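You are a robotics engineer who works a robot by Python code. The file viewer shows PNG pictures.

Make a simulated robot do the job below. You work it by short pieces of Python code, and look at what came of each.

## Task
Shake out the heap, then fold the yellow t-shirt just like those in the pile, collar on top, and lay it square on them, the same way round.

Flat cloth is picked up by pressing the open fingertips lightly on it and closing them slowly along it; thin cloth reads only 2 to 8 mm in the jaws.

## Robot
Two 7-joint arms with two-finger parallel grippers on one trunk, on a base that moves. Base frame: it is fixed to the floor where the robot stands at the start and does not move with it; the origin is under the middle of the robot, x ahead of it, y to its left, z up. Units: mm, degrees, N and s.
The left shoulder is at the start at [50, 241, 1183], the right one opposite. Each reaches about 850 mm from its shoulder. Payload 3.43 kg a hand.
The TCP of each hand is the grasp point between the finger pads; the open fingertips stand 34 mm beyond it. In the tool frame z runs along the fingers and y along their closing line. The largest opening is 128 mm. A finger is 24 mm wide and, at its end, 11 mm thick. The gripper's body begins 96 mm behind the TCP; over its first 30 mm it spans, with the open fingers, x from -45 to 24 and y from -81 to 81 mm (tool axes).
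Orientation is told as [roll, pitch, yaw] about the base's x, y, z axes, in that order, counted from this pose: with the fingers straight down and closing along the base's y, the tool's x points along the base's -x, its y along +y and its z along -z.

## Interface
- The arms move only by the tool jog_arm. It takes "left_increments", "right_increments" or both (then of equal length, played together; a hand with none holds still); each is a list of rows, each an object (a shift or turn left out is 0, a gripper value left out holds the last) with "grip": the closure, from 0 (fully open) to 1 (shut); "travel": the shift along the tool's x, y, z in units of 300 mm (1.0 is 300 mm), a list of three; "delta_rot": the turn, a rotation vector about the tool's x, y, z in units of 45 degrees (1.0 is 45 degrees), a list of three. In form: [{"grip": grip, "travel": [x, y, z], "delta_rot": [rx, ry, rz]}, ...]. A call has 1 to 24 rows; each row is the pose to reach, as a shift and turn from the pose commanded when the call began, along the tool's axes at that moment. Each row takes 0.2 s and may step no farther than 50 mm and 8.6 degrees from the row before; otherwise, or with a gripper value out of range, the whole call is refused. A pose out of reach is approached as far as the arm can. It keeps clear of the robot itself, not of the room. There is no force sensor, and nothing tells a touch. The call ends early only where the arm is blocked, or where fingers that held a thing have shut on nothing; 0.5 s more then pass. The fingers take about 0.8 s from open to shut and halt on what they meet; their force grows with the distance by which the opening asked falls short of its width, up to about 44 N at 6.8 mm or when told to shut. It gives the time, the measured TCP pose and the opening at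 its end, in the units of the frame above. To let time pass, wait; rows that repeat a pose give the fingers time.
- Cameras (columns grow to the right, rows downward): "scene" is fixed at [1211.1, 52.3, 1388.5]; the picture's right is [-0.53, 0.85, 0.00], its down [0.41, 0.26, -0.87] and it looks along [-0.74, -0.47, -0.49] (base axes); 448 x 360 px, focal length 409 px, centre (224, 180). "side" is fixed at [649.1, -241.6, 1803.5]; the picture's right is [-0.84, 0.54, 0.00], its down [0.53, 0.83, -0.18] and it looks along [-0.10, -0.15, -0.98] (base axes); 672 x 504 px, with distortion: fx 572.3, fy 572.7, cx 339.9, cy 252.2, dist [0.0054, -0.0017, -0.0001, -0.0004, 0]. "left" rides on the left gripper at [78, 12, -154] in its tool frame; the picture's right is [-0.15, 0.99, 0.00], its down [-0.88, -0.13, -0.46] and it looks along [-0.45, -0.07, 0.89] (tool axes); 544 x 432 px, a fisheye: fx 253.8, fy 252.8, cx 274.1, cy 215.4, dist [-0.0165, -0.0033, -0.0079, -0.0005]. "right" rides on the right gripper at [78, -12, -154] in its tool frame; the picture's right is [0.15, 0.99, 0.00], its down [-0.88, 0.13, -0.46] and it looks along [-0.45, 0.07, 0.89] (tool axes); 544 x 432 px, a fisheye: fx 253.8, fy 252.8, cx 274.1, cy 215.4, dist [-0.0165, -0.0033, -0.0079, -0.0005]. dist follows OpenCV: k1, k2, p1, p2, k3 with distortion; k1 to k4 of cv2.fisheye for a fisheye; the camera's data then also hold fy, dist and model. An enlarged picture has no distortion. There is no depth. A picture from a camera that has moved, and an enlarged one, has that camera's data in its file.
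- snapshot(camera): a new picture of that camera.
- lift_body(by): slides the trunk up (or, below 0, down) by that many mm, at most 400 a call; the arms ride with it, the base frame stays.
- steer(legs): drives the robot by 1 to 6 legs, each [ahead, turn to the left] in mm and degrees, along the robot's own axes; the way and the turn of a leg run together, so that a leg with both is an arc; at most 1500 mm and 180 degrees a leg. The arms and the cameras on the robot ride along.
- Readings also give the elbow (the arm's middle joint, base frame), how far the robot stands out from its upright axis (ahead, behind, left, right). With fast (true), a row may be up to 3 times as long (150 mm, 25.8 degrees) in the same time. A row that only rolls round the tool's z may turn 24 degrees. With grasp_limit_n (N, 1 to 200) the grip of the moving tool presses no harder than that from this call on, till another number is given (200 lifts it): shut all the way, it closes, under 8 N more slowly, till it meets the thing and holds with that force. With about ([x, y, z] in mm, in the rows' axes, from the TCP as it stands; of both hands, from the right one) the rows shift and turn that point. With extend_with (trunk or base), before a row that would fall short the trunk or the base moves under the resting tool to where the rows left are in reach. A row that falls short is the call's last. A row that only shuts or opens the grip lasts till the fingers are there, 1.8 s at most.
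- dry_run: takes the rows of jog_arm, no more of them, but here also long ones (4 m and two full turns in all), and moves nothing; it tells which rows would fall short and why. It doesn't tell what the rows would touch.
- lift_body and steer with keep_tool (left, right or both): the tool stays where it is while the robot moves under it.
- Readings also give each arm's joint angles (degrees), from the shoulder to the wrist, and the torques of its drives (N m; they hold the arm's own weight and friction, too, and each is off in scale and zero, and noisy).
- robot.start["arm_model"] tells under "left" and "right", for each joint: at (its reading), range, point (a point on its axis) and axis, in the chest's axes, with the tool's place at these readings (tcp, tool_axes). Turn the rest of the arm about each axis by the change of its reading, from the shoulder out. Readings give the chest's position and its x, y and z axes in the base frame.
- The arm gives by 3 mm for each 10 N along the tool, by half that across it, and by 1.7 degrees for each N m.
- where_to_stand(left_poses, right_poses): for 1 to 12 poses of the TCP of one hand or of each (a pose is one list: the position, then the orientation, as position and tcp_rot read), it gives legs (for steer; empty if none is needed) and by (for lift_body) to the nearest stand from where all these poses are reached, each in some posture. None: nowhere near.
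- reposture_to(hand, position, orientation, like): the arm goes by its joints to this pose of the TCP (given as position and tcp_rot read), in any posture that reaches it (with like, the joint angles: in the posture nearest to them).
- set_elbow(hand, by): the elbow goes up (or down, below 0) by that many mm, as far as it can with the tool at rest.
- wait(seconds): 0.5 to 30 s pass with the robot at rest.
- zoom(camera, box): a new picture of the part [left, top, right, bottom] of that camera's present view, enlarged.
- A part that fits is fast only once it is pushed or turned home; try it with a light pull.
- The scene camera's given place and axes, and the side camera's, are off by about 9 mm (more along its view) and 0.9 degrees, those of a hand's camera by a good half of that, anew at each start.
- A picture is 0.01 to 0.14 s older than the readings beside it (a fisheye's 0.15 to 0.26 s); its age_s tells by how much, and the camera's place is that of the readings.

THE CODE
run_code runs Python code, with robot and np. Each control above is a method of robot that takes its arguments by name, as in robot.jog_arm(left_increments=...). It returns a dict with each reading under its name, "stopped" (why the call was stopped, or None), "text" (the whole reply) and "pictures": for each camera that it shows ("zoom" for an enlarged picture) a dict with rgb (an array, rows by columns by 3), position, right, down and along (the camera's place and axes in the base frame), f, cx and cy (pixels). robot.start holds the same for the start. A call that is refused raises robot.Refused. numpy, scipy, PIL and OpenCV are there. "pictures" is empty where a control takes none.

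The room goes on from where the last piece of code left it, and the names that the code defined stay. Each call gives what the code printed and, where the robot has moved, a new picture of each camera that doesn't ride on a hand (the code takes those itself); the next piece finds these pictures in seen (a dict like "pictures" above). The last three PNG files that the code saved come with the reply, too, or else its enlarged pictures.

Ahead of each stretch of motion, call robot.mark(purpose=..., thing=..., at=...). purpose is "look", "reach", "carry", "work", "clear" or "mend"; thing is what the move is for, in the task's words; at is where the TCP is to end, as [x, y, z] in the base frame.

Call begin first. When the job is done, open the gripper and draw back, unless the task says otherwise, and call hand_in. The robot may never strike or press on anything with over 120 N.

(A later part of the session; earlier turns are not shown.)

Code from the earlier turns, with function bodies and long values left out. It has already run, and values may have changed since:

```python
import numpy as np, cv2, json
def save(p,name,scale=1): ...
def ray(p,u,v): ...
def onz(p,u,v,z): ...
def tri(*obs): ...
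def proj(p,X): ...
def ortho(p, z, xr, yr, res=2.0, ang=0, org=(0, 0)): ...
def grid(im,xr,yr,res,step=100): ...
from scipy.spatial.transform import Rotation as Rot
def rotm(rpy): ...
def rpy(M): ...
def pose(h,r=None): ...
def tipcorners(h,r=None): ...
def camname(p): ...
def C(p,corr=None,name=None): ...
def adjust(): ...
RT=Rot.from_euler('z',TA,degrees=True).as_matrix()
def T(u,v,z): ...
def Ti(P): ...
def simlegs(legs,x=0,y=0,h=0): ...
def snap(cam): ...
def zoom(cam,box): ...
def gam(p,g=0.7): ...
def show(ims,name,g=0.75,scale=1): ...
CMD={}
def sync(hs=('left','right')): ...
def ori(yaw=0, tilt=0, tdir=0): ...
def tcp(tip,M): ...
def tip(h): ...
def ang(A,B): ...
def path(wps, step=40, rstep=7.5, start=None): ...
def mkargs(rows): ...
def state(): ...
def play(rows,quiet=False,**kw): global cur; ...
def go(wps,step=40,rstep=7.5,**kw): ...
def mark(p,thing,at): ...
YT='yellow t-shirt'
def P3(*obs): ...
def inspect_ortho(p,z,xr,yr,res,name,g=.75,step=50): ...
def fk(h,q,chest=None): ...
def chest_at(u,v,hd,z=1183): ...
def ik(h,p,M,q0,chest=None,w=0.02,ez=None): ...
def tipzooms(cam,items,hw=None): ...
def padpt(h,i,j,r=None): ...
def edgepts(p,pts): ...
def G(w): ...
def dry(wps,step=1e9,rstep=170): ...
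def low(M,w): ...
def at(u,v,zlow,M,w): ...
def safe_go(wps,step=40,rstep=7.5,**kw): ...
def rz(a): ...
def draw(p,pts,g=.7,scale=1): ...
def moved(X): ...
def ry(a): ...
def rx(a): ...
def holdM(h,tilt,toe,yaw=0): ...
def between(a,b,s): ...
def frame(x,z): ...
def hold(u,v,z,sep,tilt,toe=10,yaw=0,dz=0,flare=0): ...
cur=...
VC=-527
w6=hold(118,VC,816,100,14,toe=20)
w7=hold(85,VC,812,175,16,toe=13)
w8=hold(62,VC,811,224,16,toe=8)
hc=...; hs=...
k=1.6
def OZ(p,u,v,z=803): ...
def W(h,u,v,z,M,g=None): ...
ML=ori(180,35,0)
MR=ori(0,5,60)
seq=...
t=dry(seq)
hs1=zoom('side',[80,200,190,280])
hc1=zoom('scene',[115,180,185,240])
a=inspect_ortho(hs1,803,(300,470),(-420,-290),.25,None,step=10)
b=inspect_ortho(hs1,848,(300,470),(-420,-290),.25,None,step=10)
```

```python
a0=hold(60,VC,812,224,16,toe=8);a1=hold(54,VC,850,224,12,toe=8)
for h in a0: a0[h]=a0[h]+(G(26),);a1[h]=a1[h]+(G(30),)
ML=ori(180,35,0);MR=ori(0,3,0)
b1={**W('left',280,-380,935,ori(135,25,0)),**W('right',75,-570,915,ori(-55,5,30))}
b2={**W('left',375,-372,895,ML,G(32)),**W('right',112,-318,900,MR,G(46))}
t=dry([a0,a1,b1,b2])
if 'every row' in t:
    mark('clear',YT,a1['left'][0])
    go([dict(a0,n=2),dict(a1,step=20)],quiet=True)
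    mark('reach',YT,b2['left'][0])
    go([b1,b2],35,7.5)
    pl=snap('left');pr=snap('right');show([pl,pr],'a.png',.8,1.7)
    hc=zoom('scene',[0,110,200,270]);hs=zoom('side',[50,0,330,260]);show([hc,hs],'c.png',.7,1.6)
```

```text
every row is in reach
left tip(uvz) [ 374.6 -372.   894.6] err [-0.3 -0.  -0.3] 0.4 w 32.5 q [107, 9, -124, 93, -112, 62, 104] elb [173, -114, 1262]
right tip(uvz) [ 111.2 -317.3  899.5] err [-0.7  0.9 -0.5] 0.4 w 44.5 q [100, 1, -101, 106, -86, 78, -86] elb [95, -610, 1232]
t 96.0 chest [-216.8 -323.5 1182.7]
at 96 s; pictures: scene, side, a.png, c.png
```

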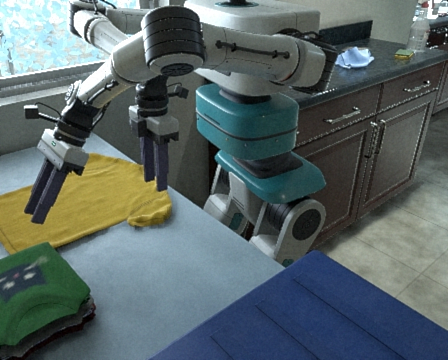

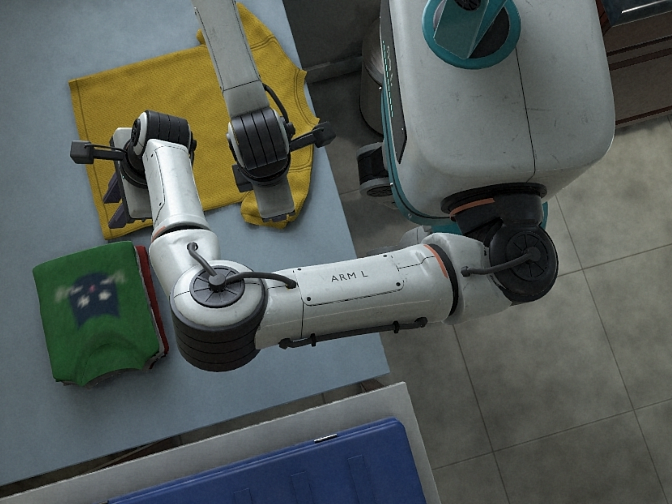

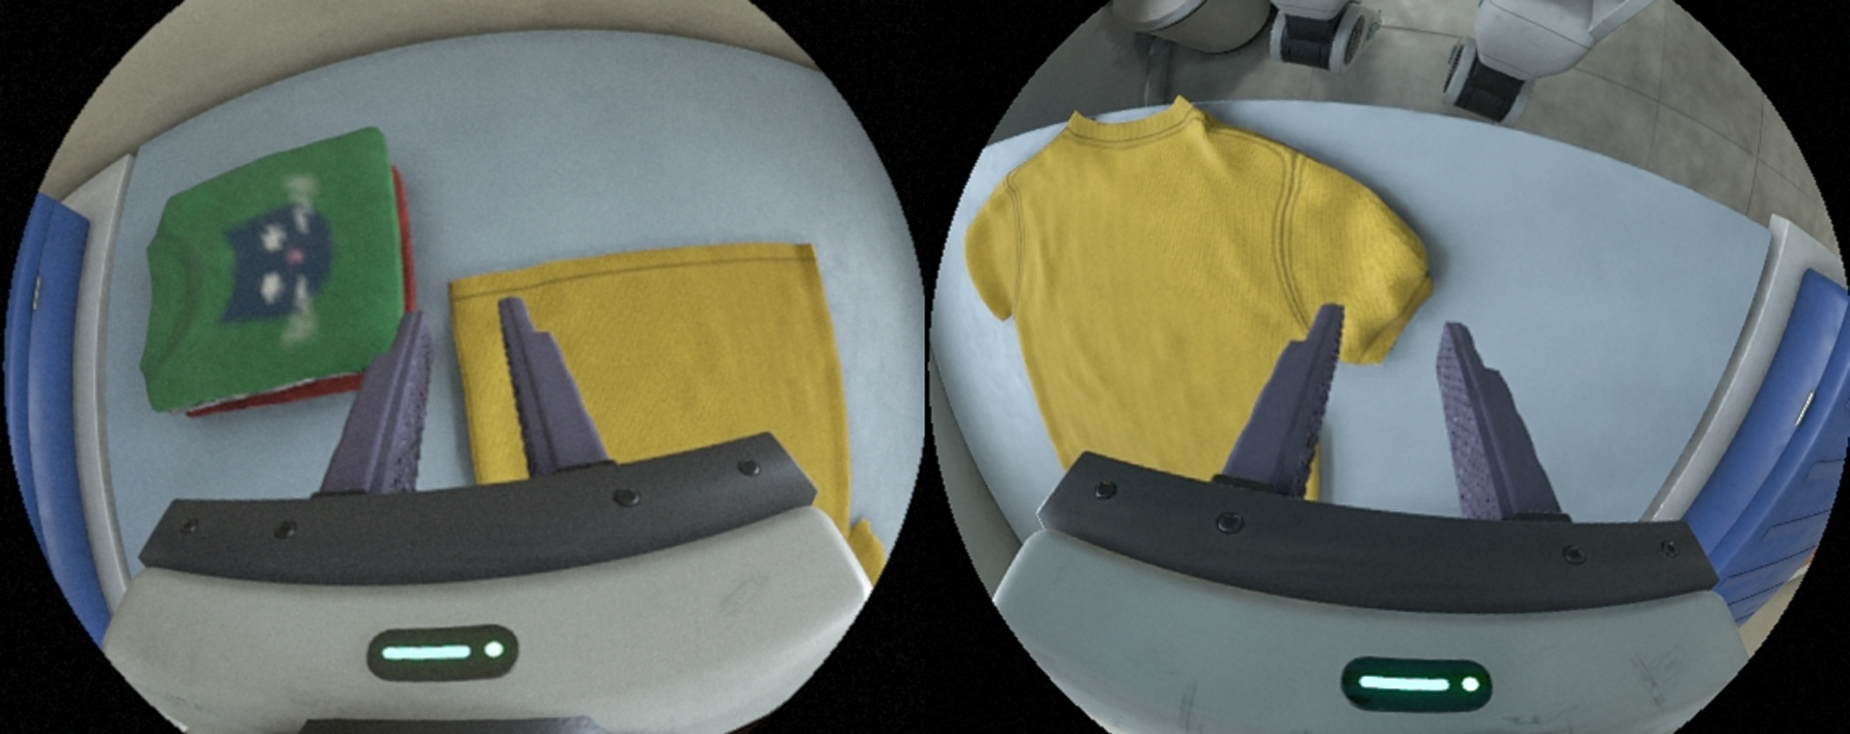

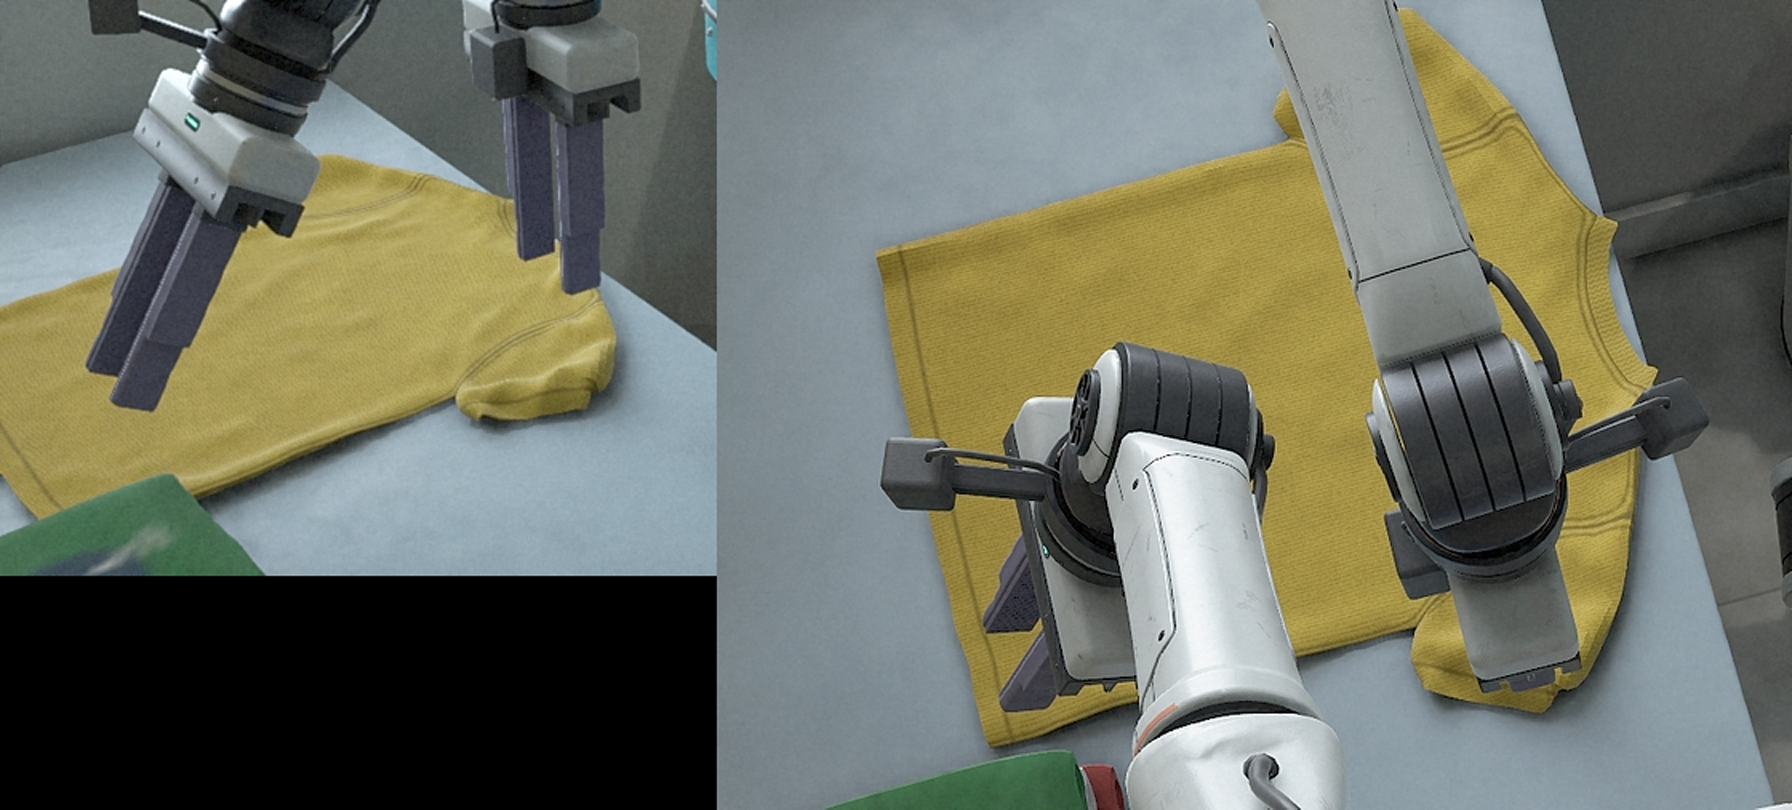

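```python
xr,yr=(-40,480),(-800,-260)
a=inspect_ortho(hs,804,xr,yr,.65,None);b=inspect_ortho(pr,804,xr,yr,.65,None);c=inspect_ortho(pl,804,xr,yr,.65,None)
show([a,b],'a.png')
zr=zoom('right',[205,70,325,230]);zl_=zoom('left',[230,130,340,240])
a=inspect_ortho(zr,808,(20,200),(-420,-260),.25,None,step=20);b=inspect_ortho(zl_,803,(320,470),(-430,-300),.25,None,step=10)
show([a,b],'b.png',scale=1.2);show([c],'c.png')
```

```text
at 96 s; pictures: a.png, b.png, c.png
```

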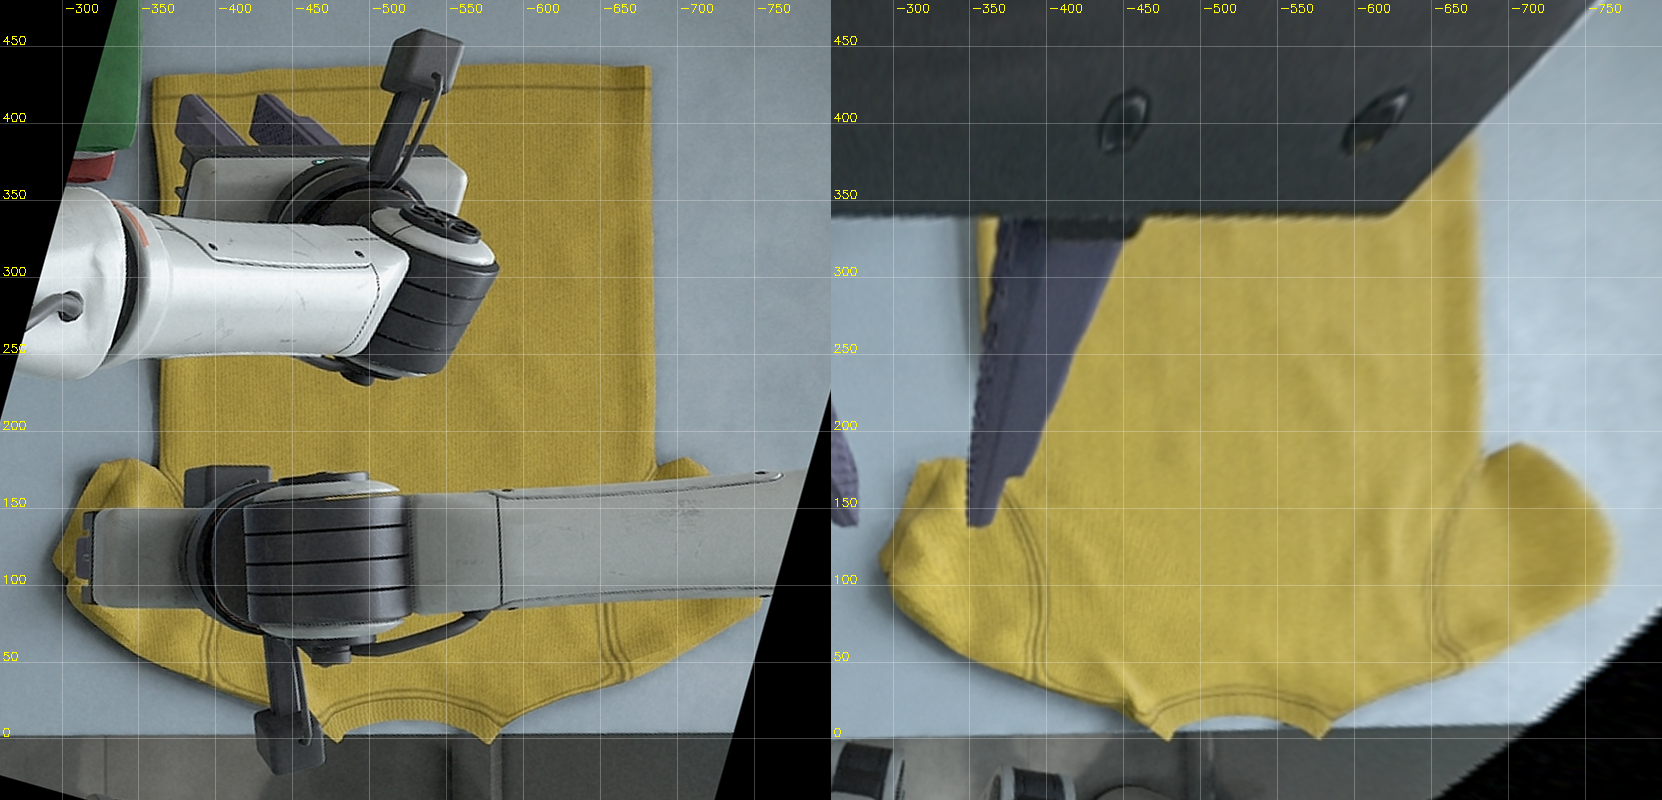

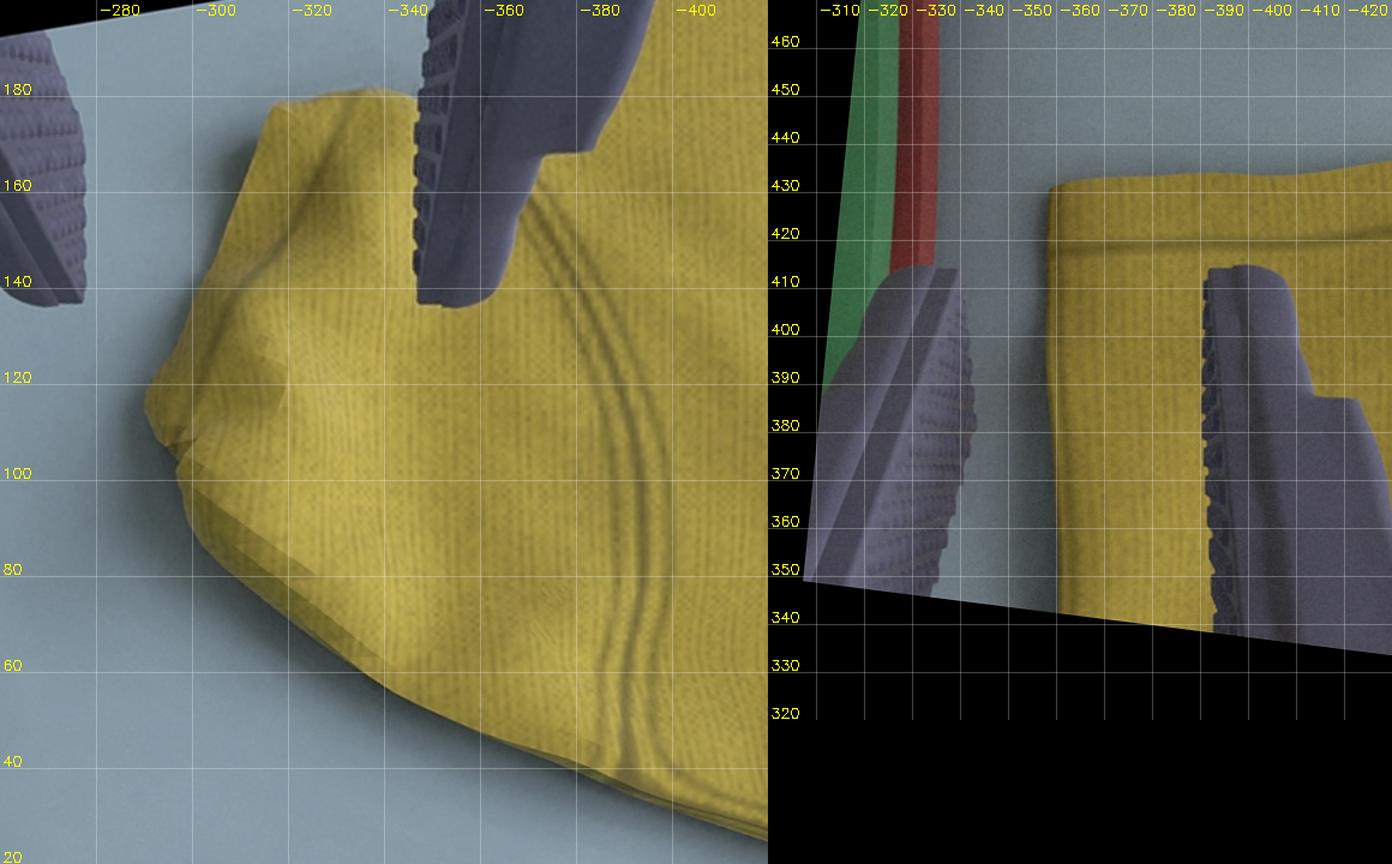

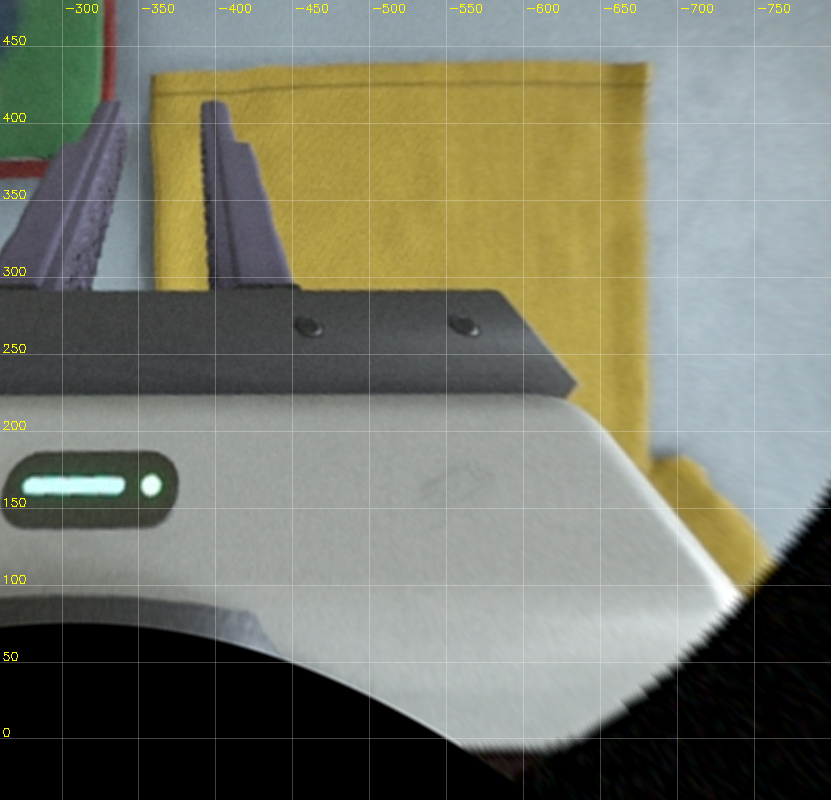

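```python
def lean(M,tilt,tdir):
    ax=RT@np.array([np.sin(np.radians(tdir)),-np.cos(np.radians(tdir)),0]);return Rot.from_rotvec(ax*np.radians(tilt)).as_matrix()@M
ML=lean(ori(180,30,0),2,-90);MR=lean(ori(0,0,0),3,-90)
def pinchpose(inner,out,w,M,zlow):
    # inner: (u,v) of the inner pad; out: unit vector towards the outer finger
    c=np.array(inner,float)+np.array(out)*w/2
    return (at(c[0],c[1],zlow,M,w),M,G(w))
PL=dict(inner=(398,-386),out=(0,1),M=ML);PR=dict(inner=(112,-322),out=(0,1),M=MR)
d1={'left':pinchpose(w=30,zlow=814,**PL),'right':pinchpose(w=42,zlow=825,**PR)}
d2={'left':pinchpose(w=30,zlow=799,**PL),'right':pinchpose(w=42,zlow=799,**PR)}
d0={'left':pinchpose(w=30,zlow=865,**PL),'right':pinchpose(w=42,zlow=865,**PR)}
def arc(p0,p1,s,hf=0.88,z0=None,z1=None):
    p0=np.array(p0,float);p1=np.array(p1,float);r=np.linalg.norm((p1-p0)[:2])/2
    f=(1-np.cos(np.pi*s))/2;p=p0+(p1-p0)*f;p[2]+=hf*r*np.sin(np.pi*s)**1.15;return p
MLe=ori(180,35,0);MRe=ori(0,25,90)
fold=[{**W('left',*arc((398,-385,806),(399,-481,822),s),between(ML,MLe,s),1),**W('right',*arc((112,-321,802),(116,-558,820),s),between(MR,MRe,s),1)} for s in np.linspace(0,1,13)[1:]]
t=dry([d0,d1,d2]+fold)
if 'every row' in t:
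    mark('reach',YT,d2['left'][0])
    go([d0,dict(d1,step=20),dict(d2,step=7)],30)
    print(cur['left_joint torques'],cur['right_joint torques'])
    a=zoom('left',[235,140,335,240]);b=zoom('right',[225,140,325,240]);c=zoom('scene',[115,170,195,240])
    show([a,b,c],'a.png',.8,1.2)
```

```text
every row is in reach
left tip(uvz) [ 398.2 -370.9  807.5] err [0.1 0.  1.6] 0.2 w 29.4 q [95, 8, -126, 80, -113, 53, 98] elb [183, -122, 1201]
right tip(uvz) [ 111.2 -299.9  802.9] err [-0.9  1.   2.3] 0.2 w 41.4 q [90, -6, -110, 95, -92, 73, -88] elb [101, -569, 1175]
t 98.0 chest [-217.4 -323.6 1183.7]
[17.88, 0.19, 5.47, -1.38, -0.31, 0.07, -0.08] [10.37, -0.64, 4.27, -0.27, -0.01, -0.24, 0.01]
at 98 s; pictures: scene, side, a.png
```

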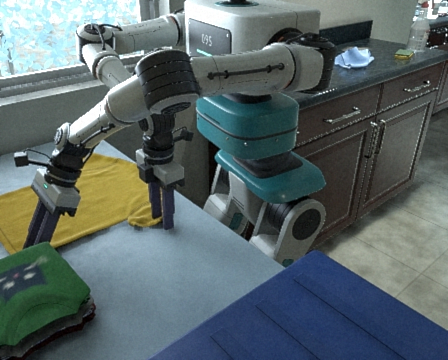

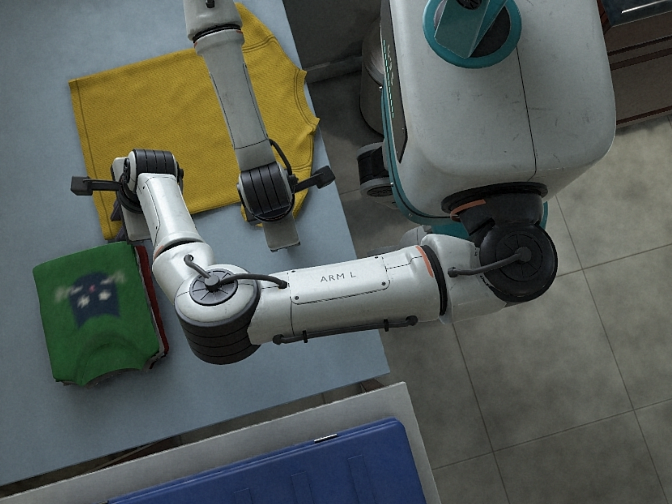

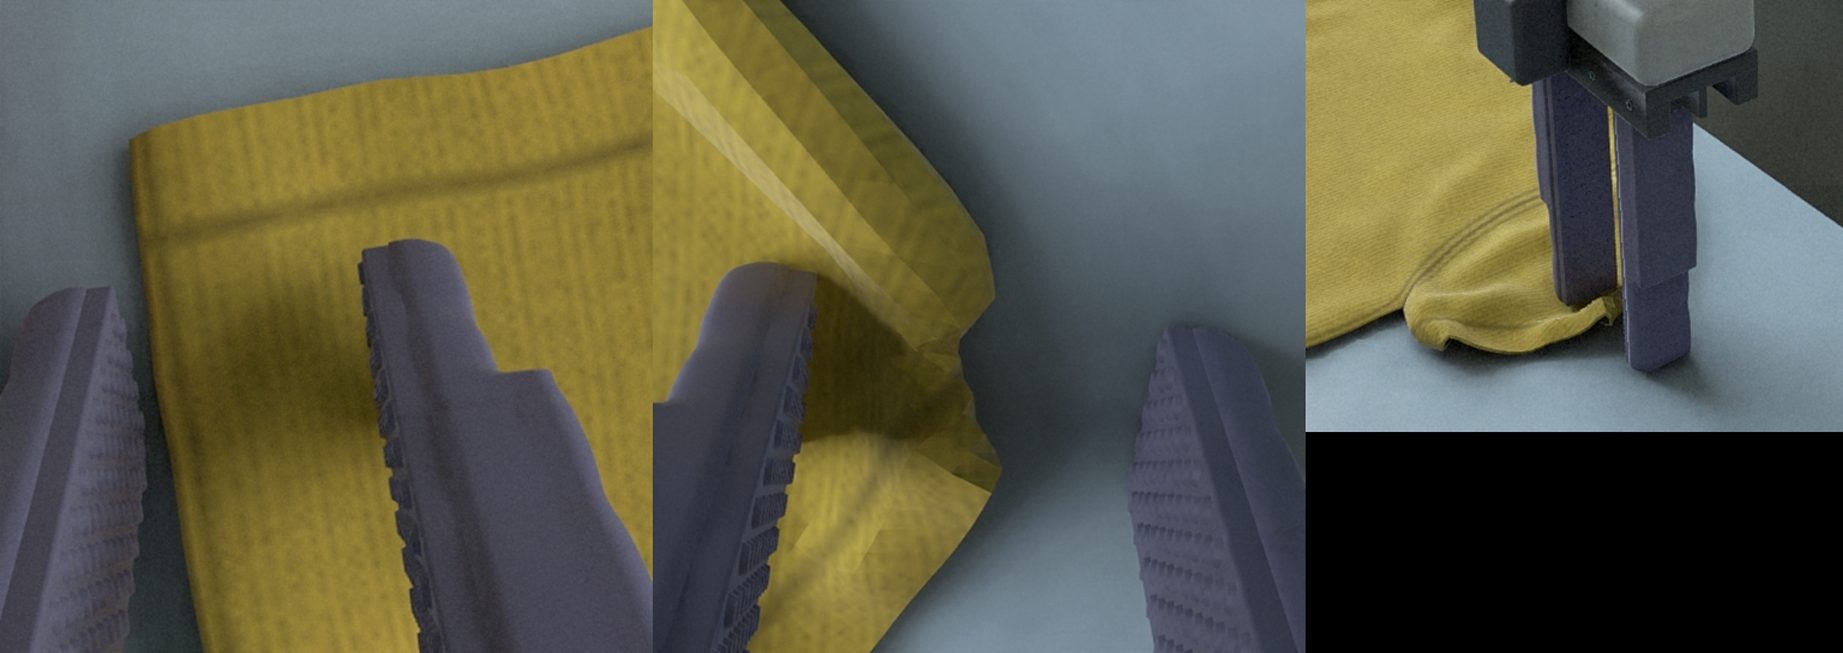

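```python
def closing(specs,w0,zlow=799.5,n=7):
    wps=[]
    for k in range(1,n+1):
        wp={}
        for h in specs:
            w=w0[h]+(3-w0[h])*k/n
            p,M,g=pinchpose(w=w,zlow=zlow,**specs[h]);wp[h]=(p,M,g if k<n else 1.0)
        wps.append(wp)
    return wps+[wps[-1]]
mark('work',YT,d2['left'][0])
go(closing({'left':PL,'right':PR},{'left':30,'right':42},n=6))
a=zoom('left',[235,140,335,240]);b=zoom('right',[225,140,325,240]);c=zoom('scene',[115,170,195,240])
show([a,b,c],'a.png',.8,1.2)
```

```text
left tip(uvz) [ 398.  -383.9  807.9] err [-0.   0.5  1.9] 0.3 w 2.3 q [96, 5, -126, 77, -111, 53, 98] elb [181, -136, 1200]
right tip(uvz) [ 111.5 -318.1  803.4] err [-0.5  2.2  3.3] 0.2 w 2.5 q [90, -3, -110, 98, -92, 73, -88] elb [102, -587, 1177]
t 100.0 chest [-217.5 -323.2 1182. ]
at 100 s; pictures: scene, side, a.png
```

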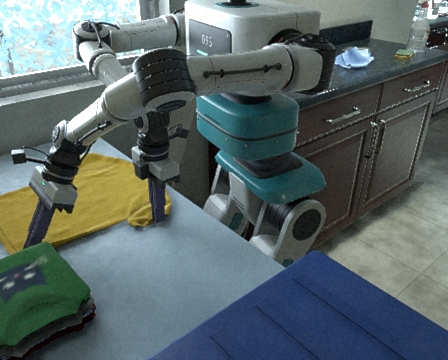

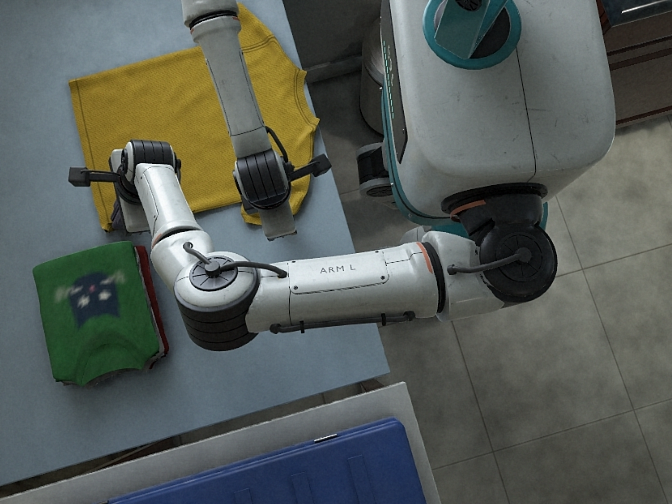

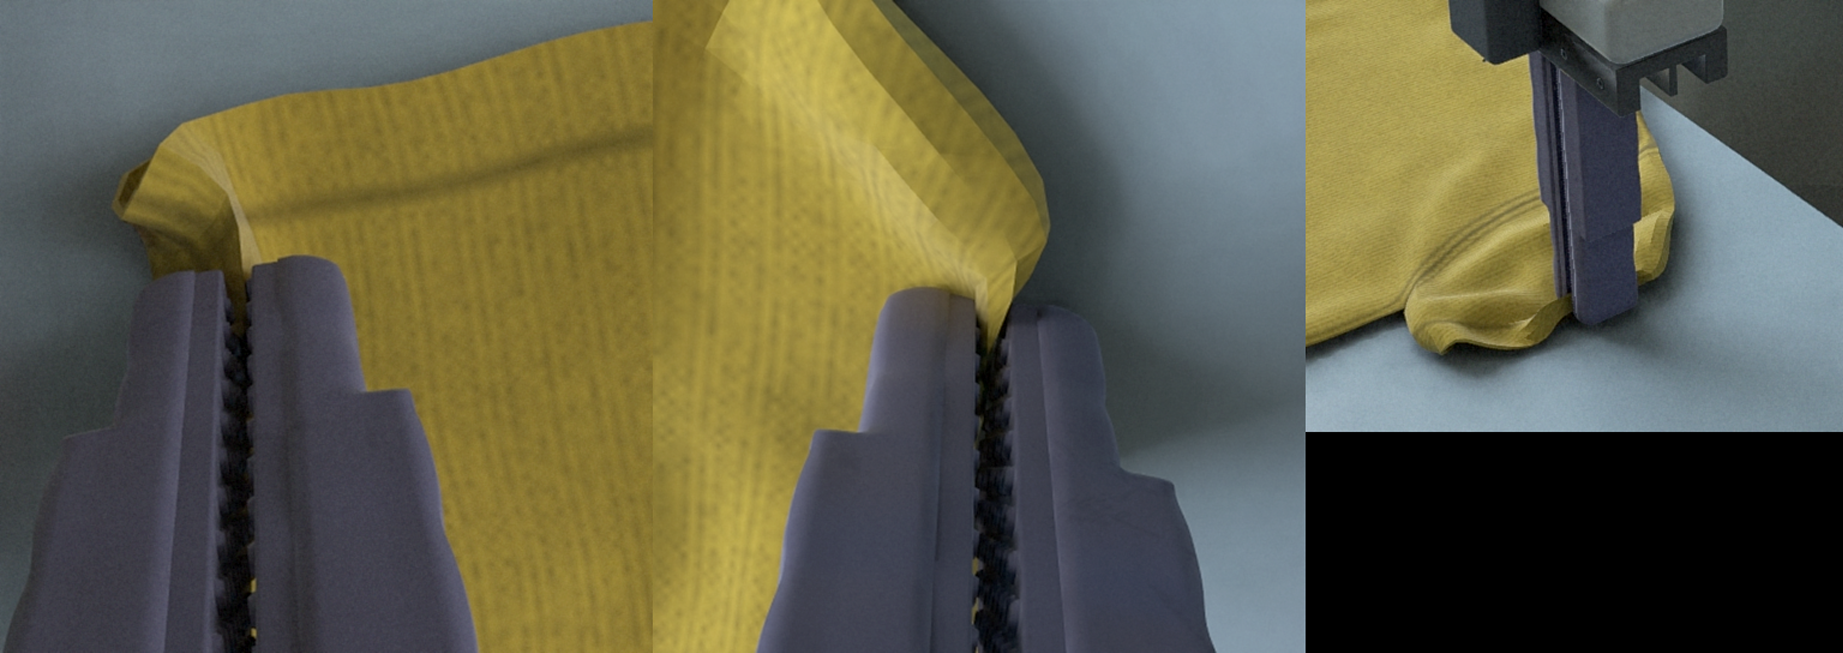

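```python
mark('work',YT,fold[-1]['right'][0])
go(fold,30)
pl=snap('left');pr=snap('right');show([pl,pr],'a.png',.8,1.7)
hc=zoom('scene',[0,110,200,270]);hs=zoom('side',[50,0,330,260]);show([hc,hs],'c.png',.7,1.6)
```

```text
left tip(uvz) [ 398.7 -481.3  822.1] err [-0.4 -0.3  0. ] 0.3 w 2.3 q [90, -12, -122, 58, -112, 60, 95] elb [156, -223, 1171]
right tip(uvz) [ 115.3 -558.2  818.8] err [-0.8 -0.  -1.1] 0.5 w 2.5 q [84, 63, -106, 116, -81, 56, -144] elb [-100, -860, 1159]
t 104.3 chest [-216.8 -323.5 1180.2]
at 104 s; pictures: scene, side, a.png, c.png
```

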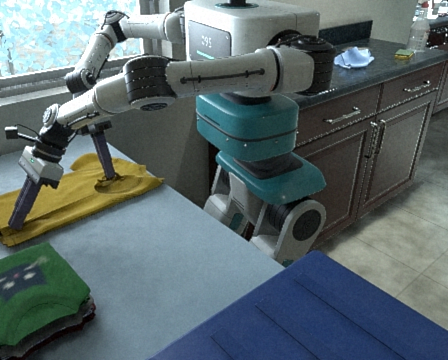

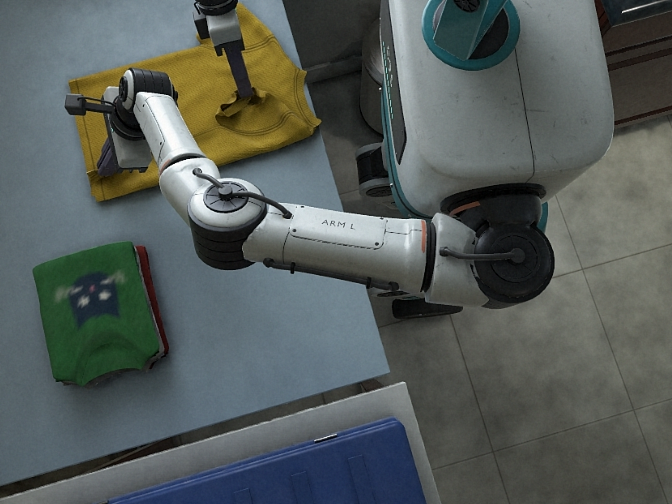

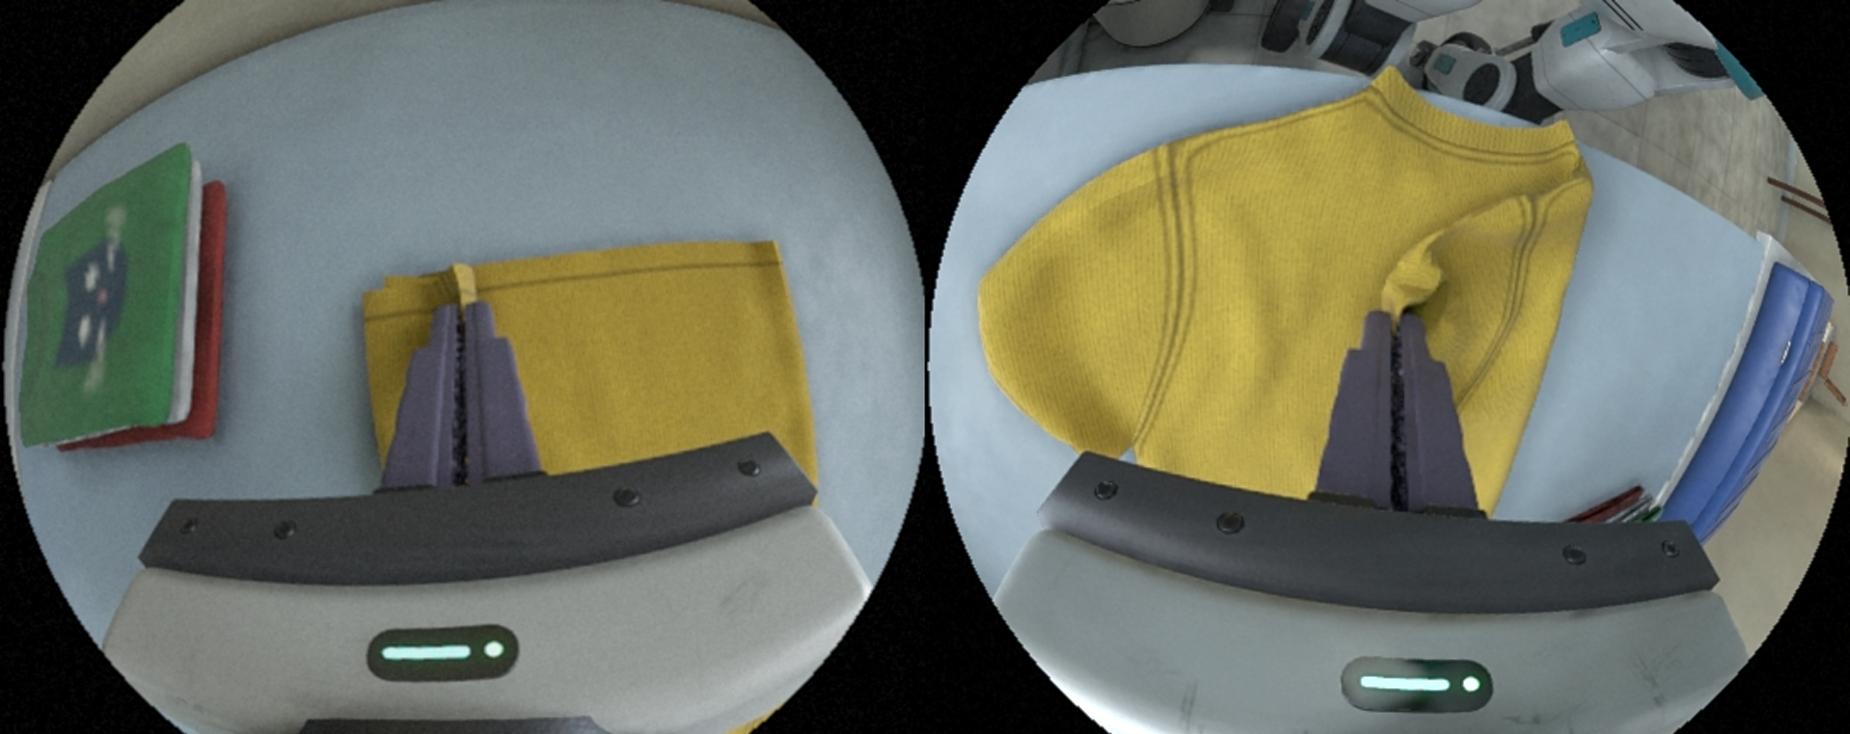

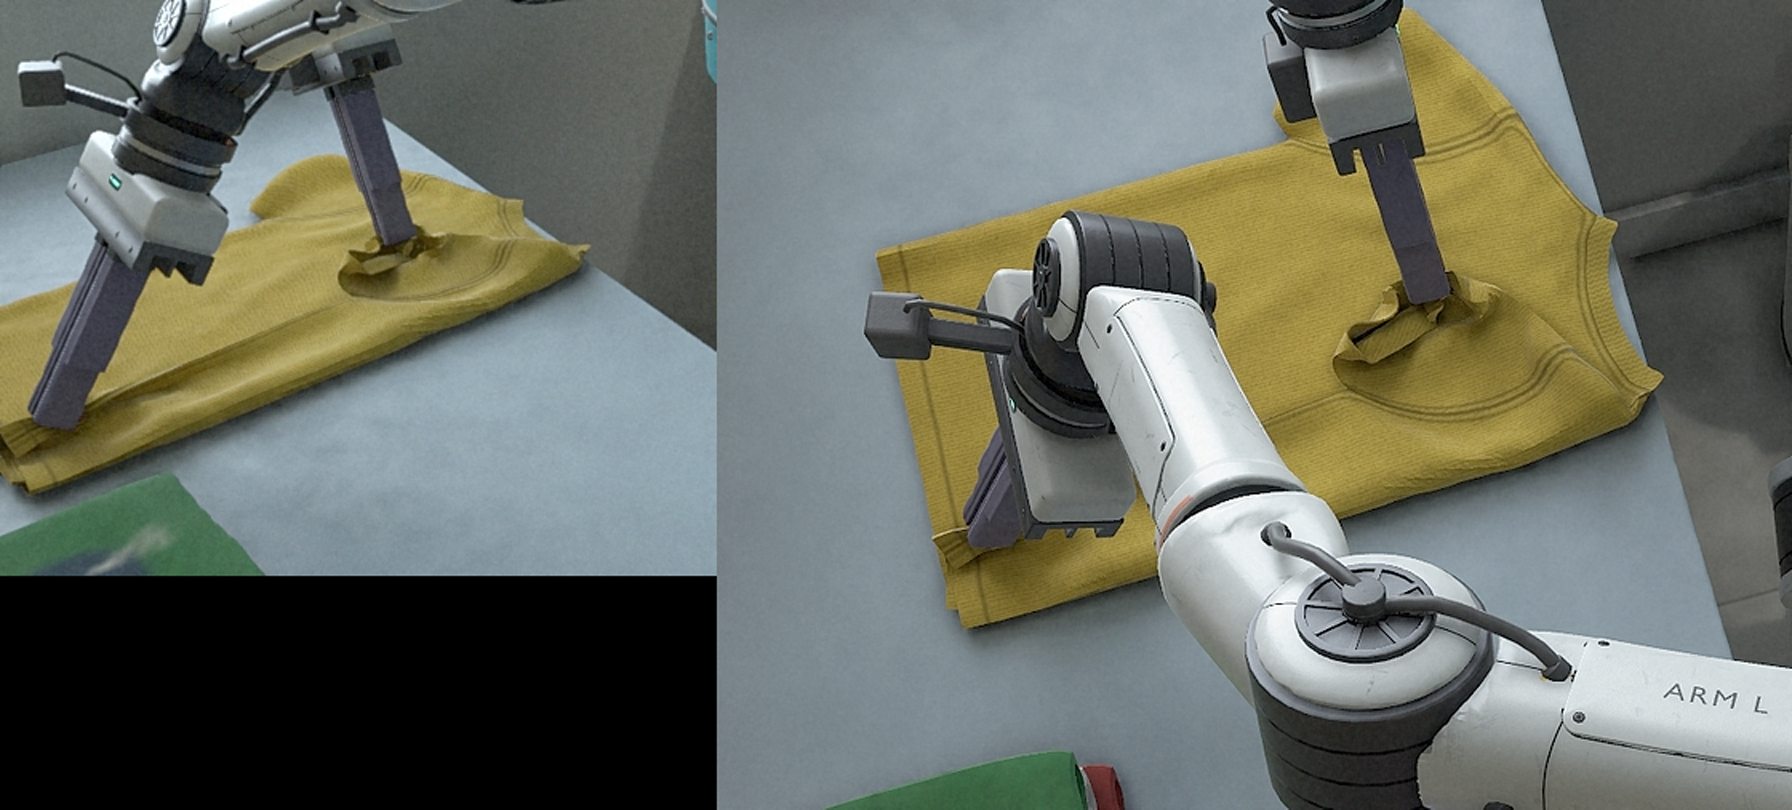

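```python
xr,yr=(-40,480),(-720,-380)
a=inspect_ortho(hs,805,xr,yr,.6,None);b=inspect_ortho(pr,805,xr,yr,.6,None);c=inspect_ortho(pl,805,xr,yr,.6,None)
show([a,b,c],'a.png')
a=zoom('left',[200,120,310,230]);b=zoom('scene',[0,200,70,256]);c=zoom('side',[195,70,285,140]);show([a,b,c],'b.png',.8,1.1)
```

```text
at 104 s; pictures: a.png, b.png
```

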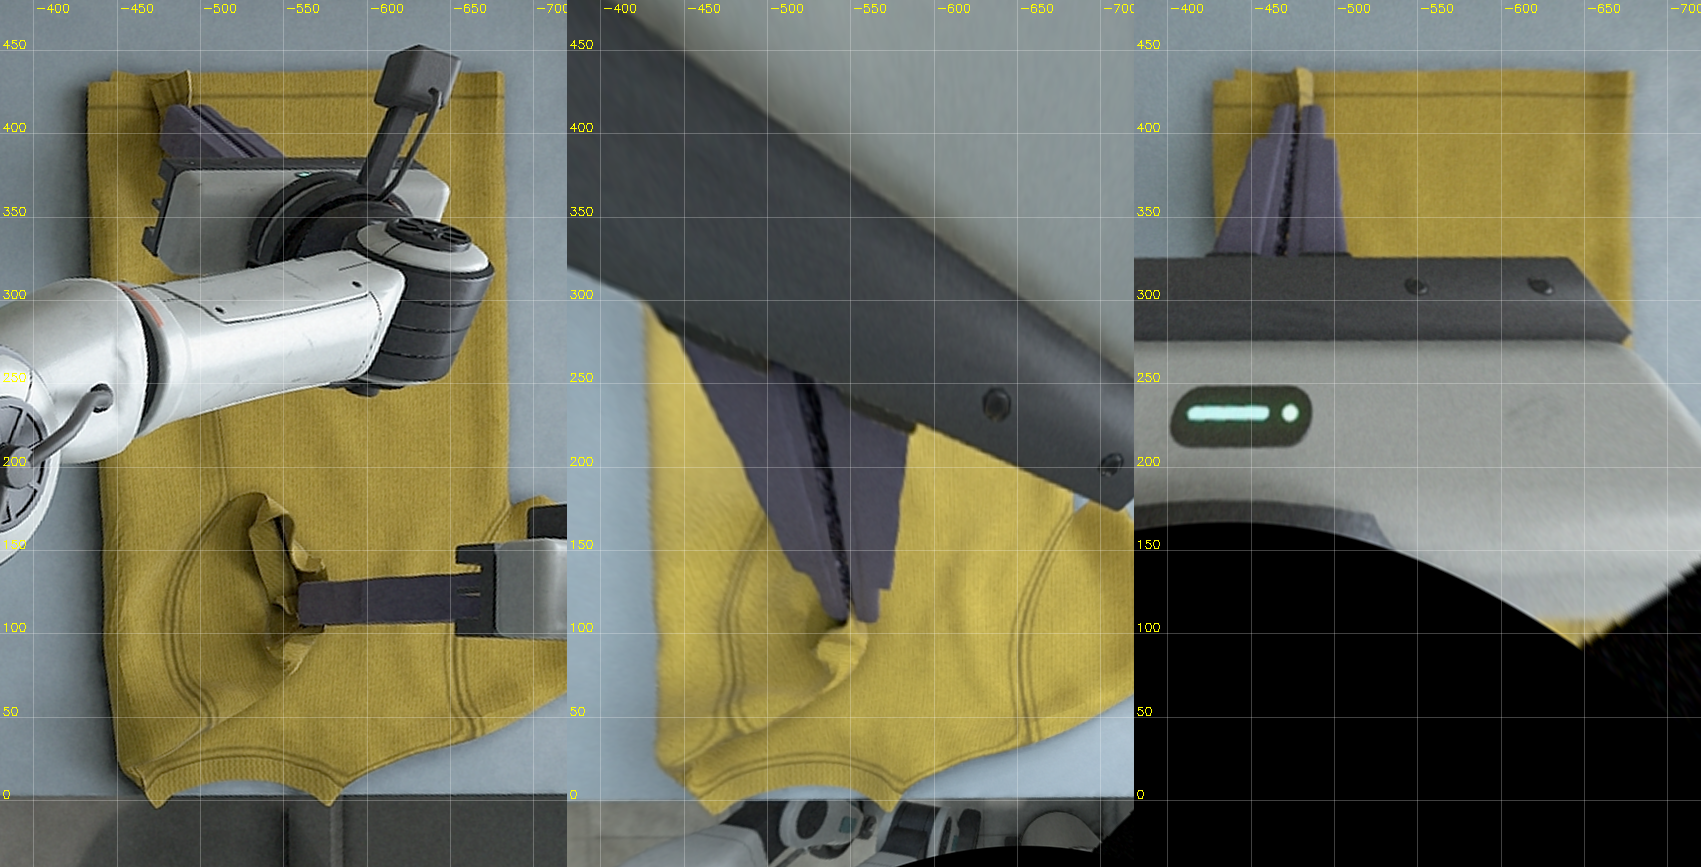

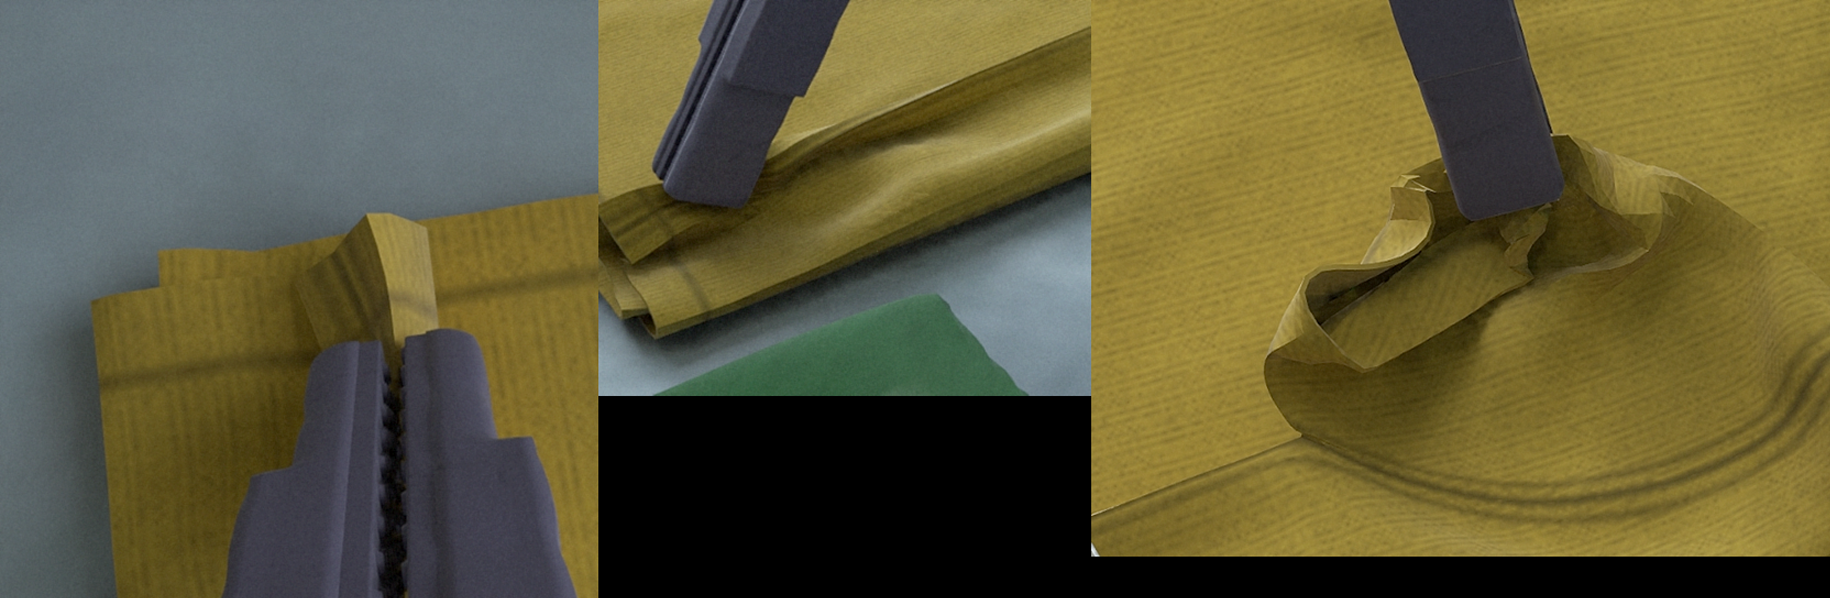

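```python
r0={**W('left',399,-485,821,MLe,1),**W('right',116,-559,819,MRe,1)}
r1={**W('left',399,-493,821,MLe,G(20)),**W('right',116,-568,821,MRe,G(22))}
MLf=lean(MLe,6,-90)
r2={**W('left',396,-515,824,ori(170,38,-10),G(24)),**W('right',117,-598,824,MRe,G(26))}
r3={**W('left',380,-520,885,ori(165,35,-15),G(30)),**W('right',117,-625,885,ori(-5,15,90),G(36))}
t=dry([r0,r1,r2,r3])
if 'every row' in t:
    mark('clear',YT,r3['right'][0])
    go([r0,dict(r1,n=2),r1,dict(r2,step=12),dict(r3,step=25)],30)
    pl=snap('left');pr=snap('right');show([pl,pr],'a.png',.8,1.7)
    hc=zoom('scene',[0,110,200,270]);hs=zoom('side',[50,0,330,260]);show([hc,hs],'c.png',.7,1.6)
```

```text
every row is in reach
left tip(uvz) [ 379.3 -520.6  884.6] err [-0.7 -0.7 -0.4] 0.2 w 30.2 q [96, -8, -115, 67, -111, 59, 82] elb [162, -207, 1208]
right tip(uvz) [ 116.1 -624.7  884.1] err [-1.1  0.2 -0.9] 0.4 w 36.5 q [95, 68, -104, 118, -80, 72, -138] elb [-126, -870, 1190]
t 106.8 chest [-216.8 -323.6 1182.7]
at 107 s; pictures: scene, side, a.png, c.png
```

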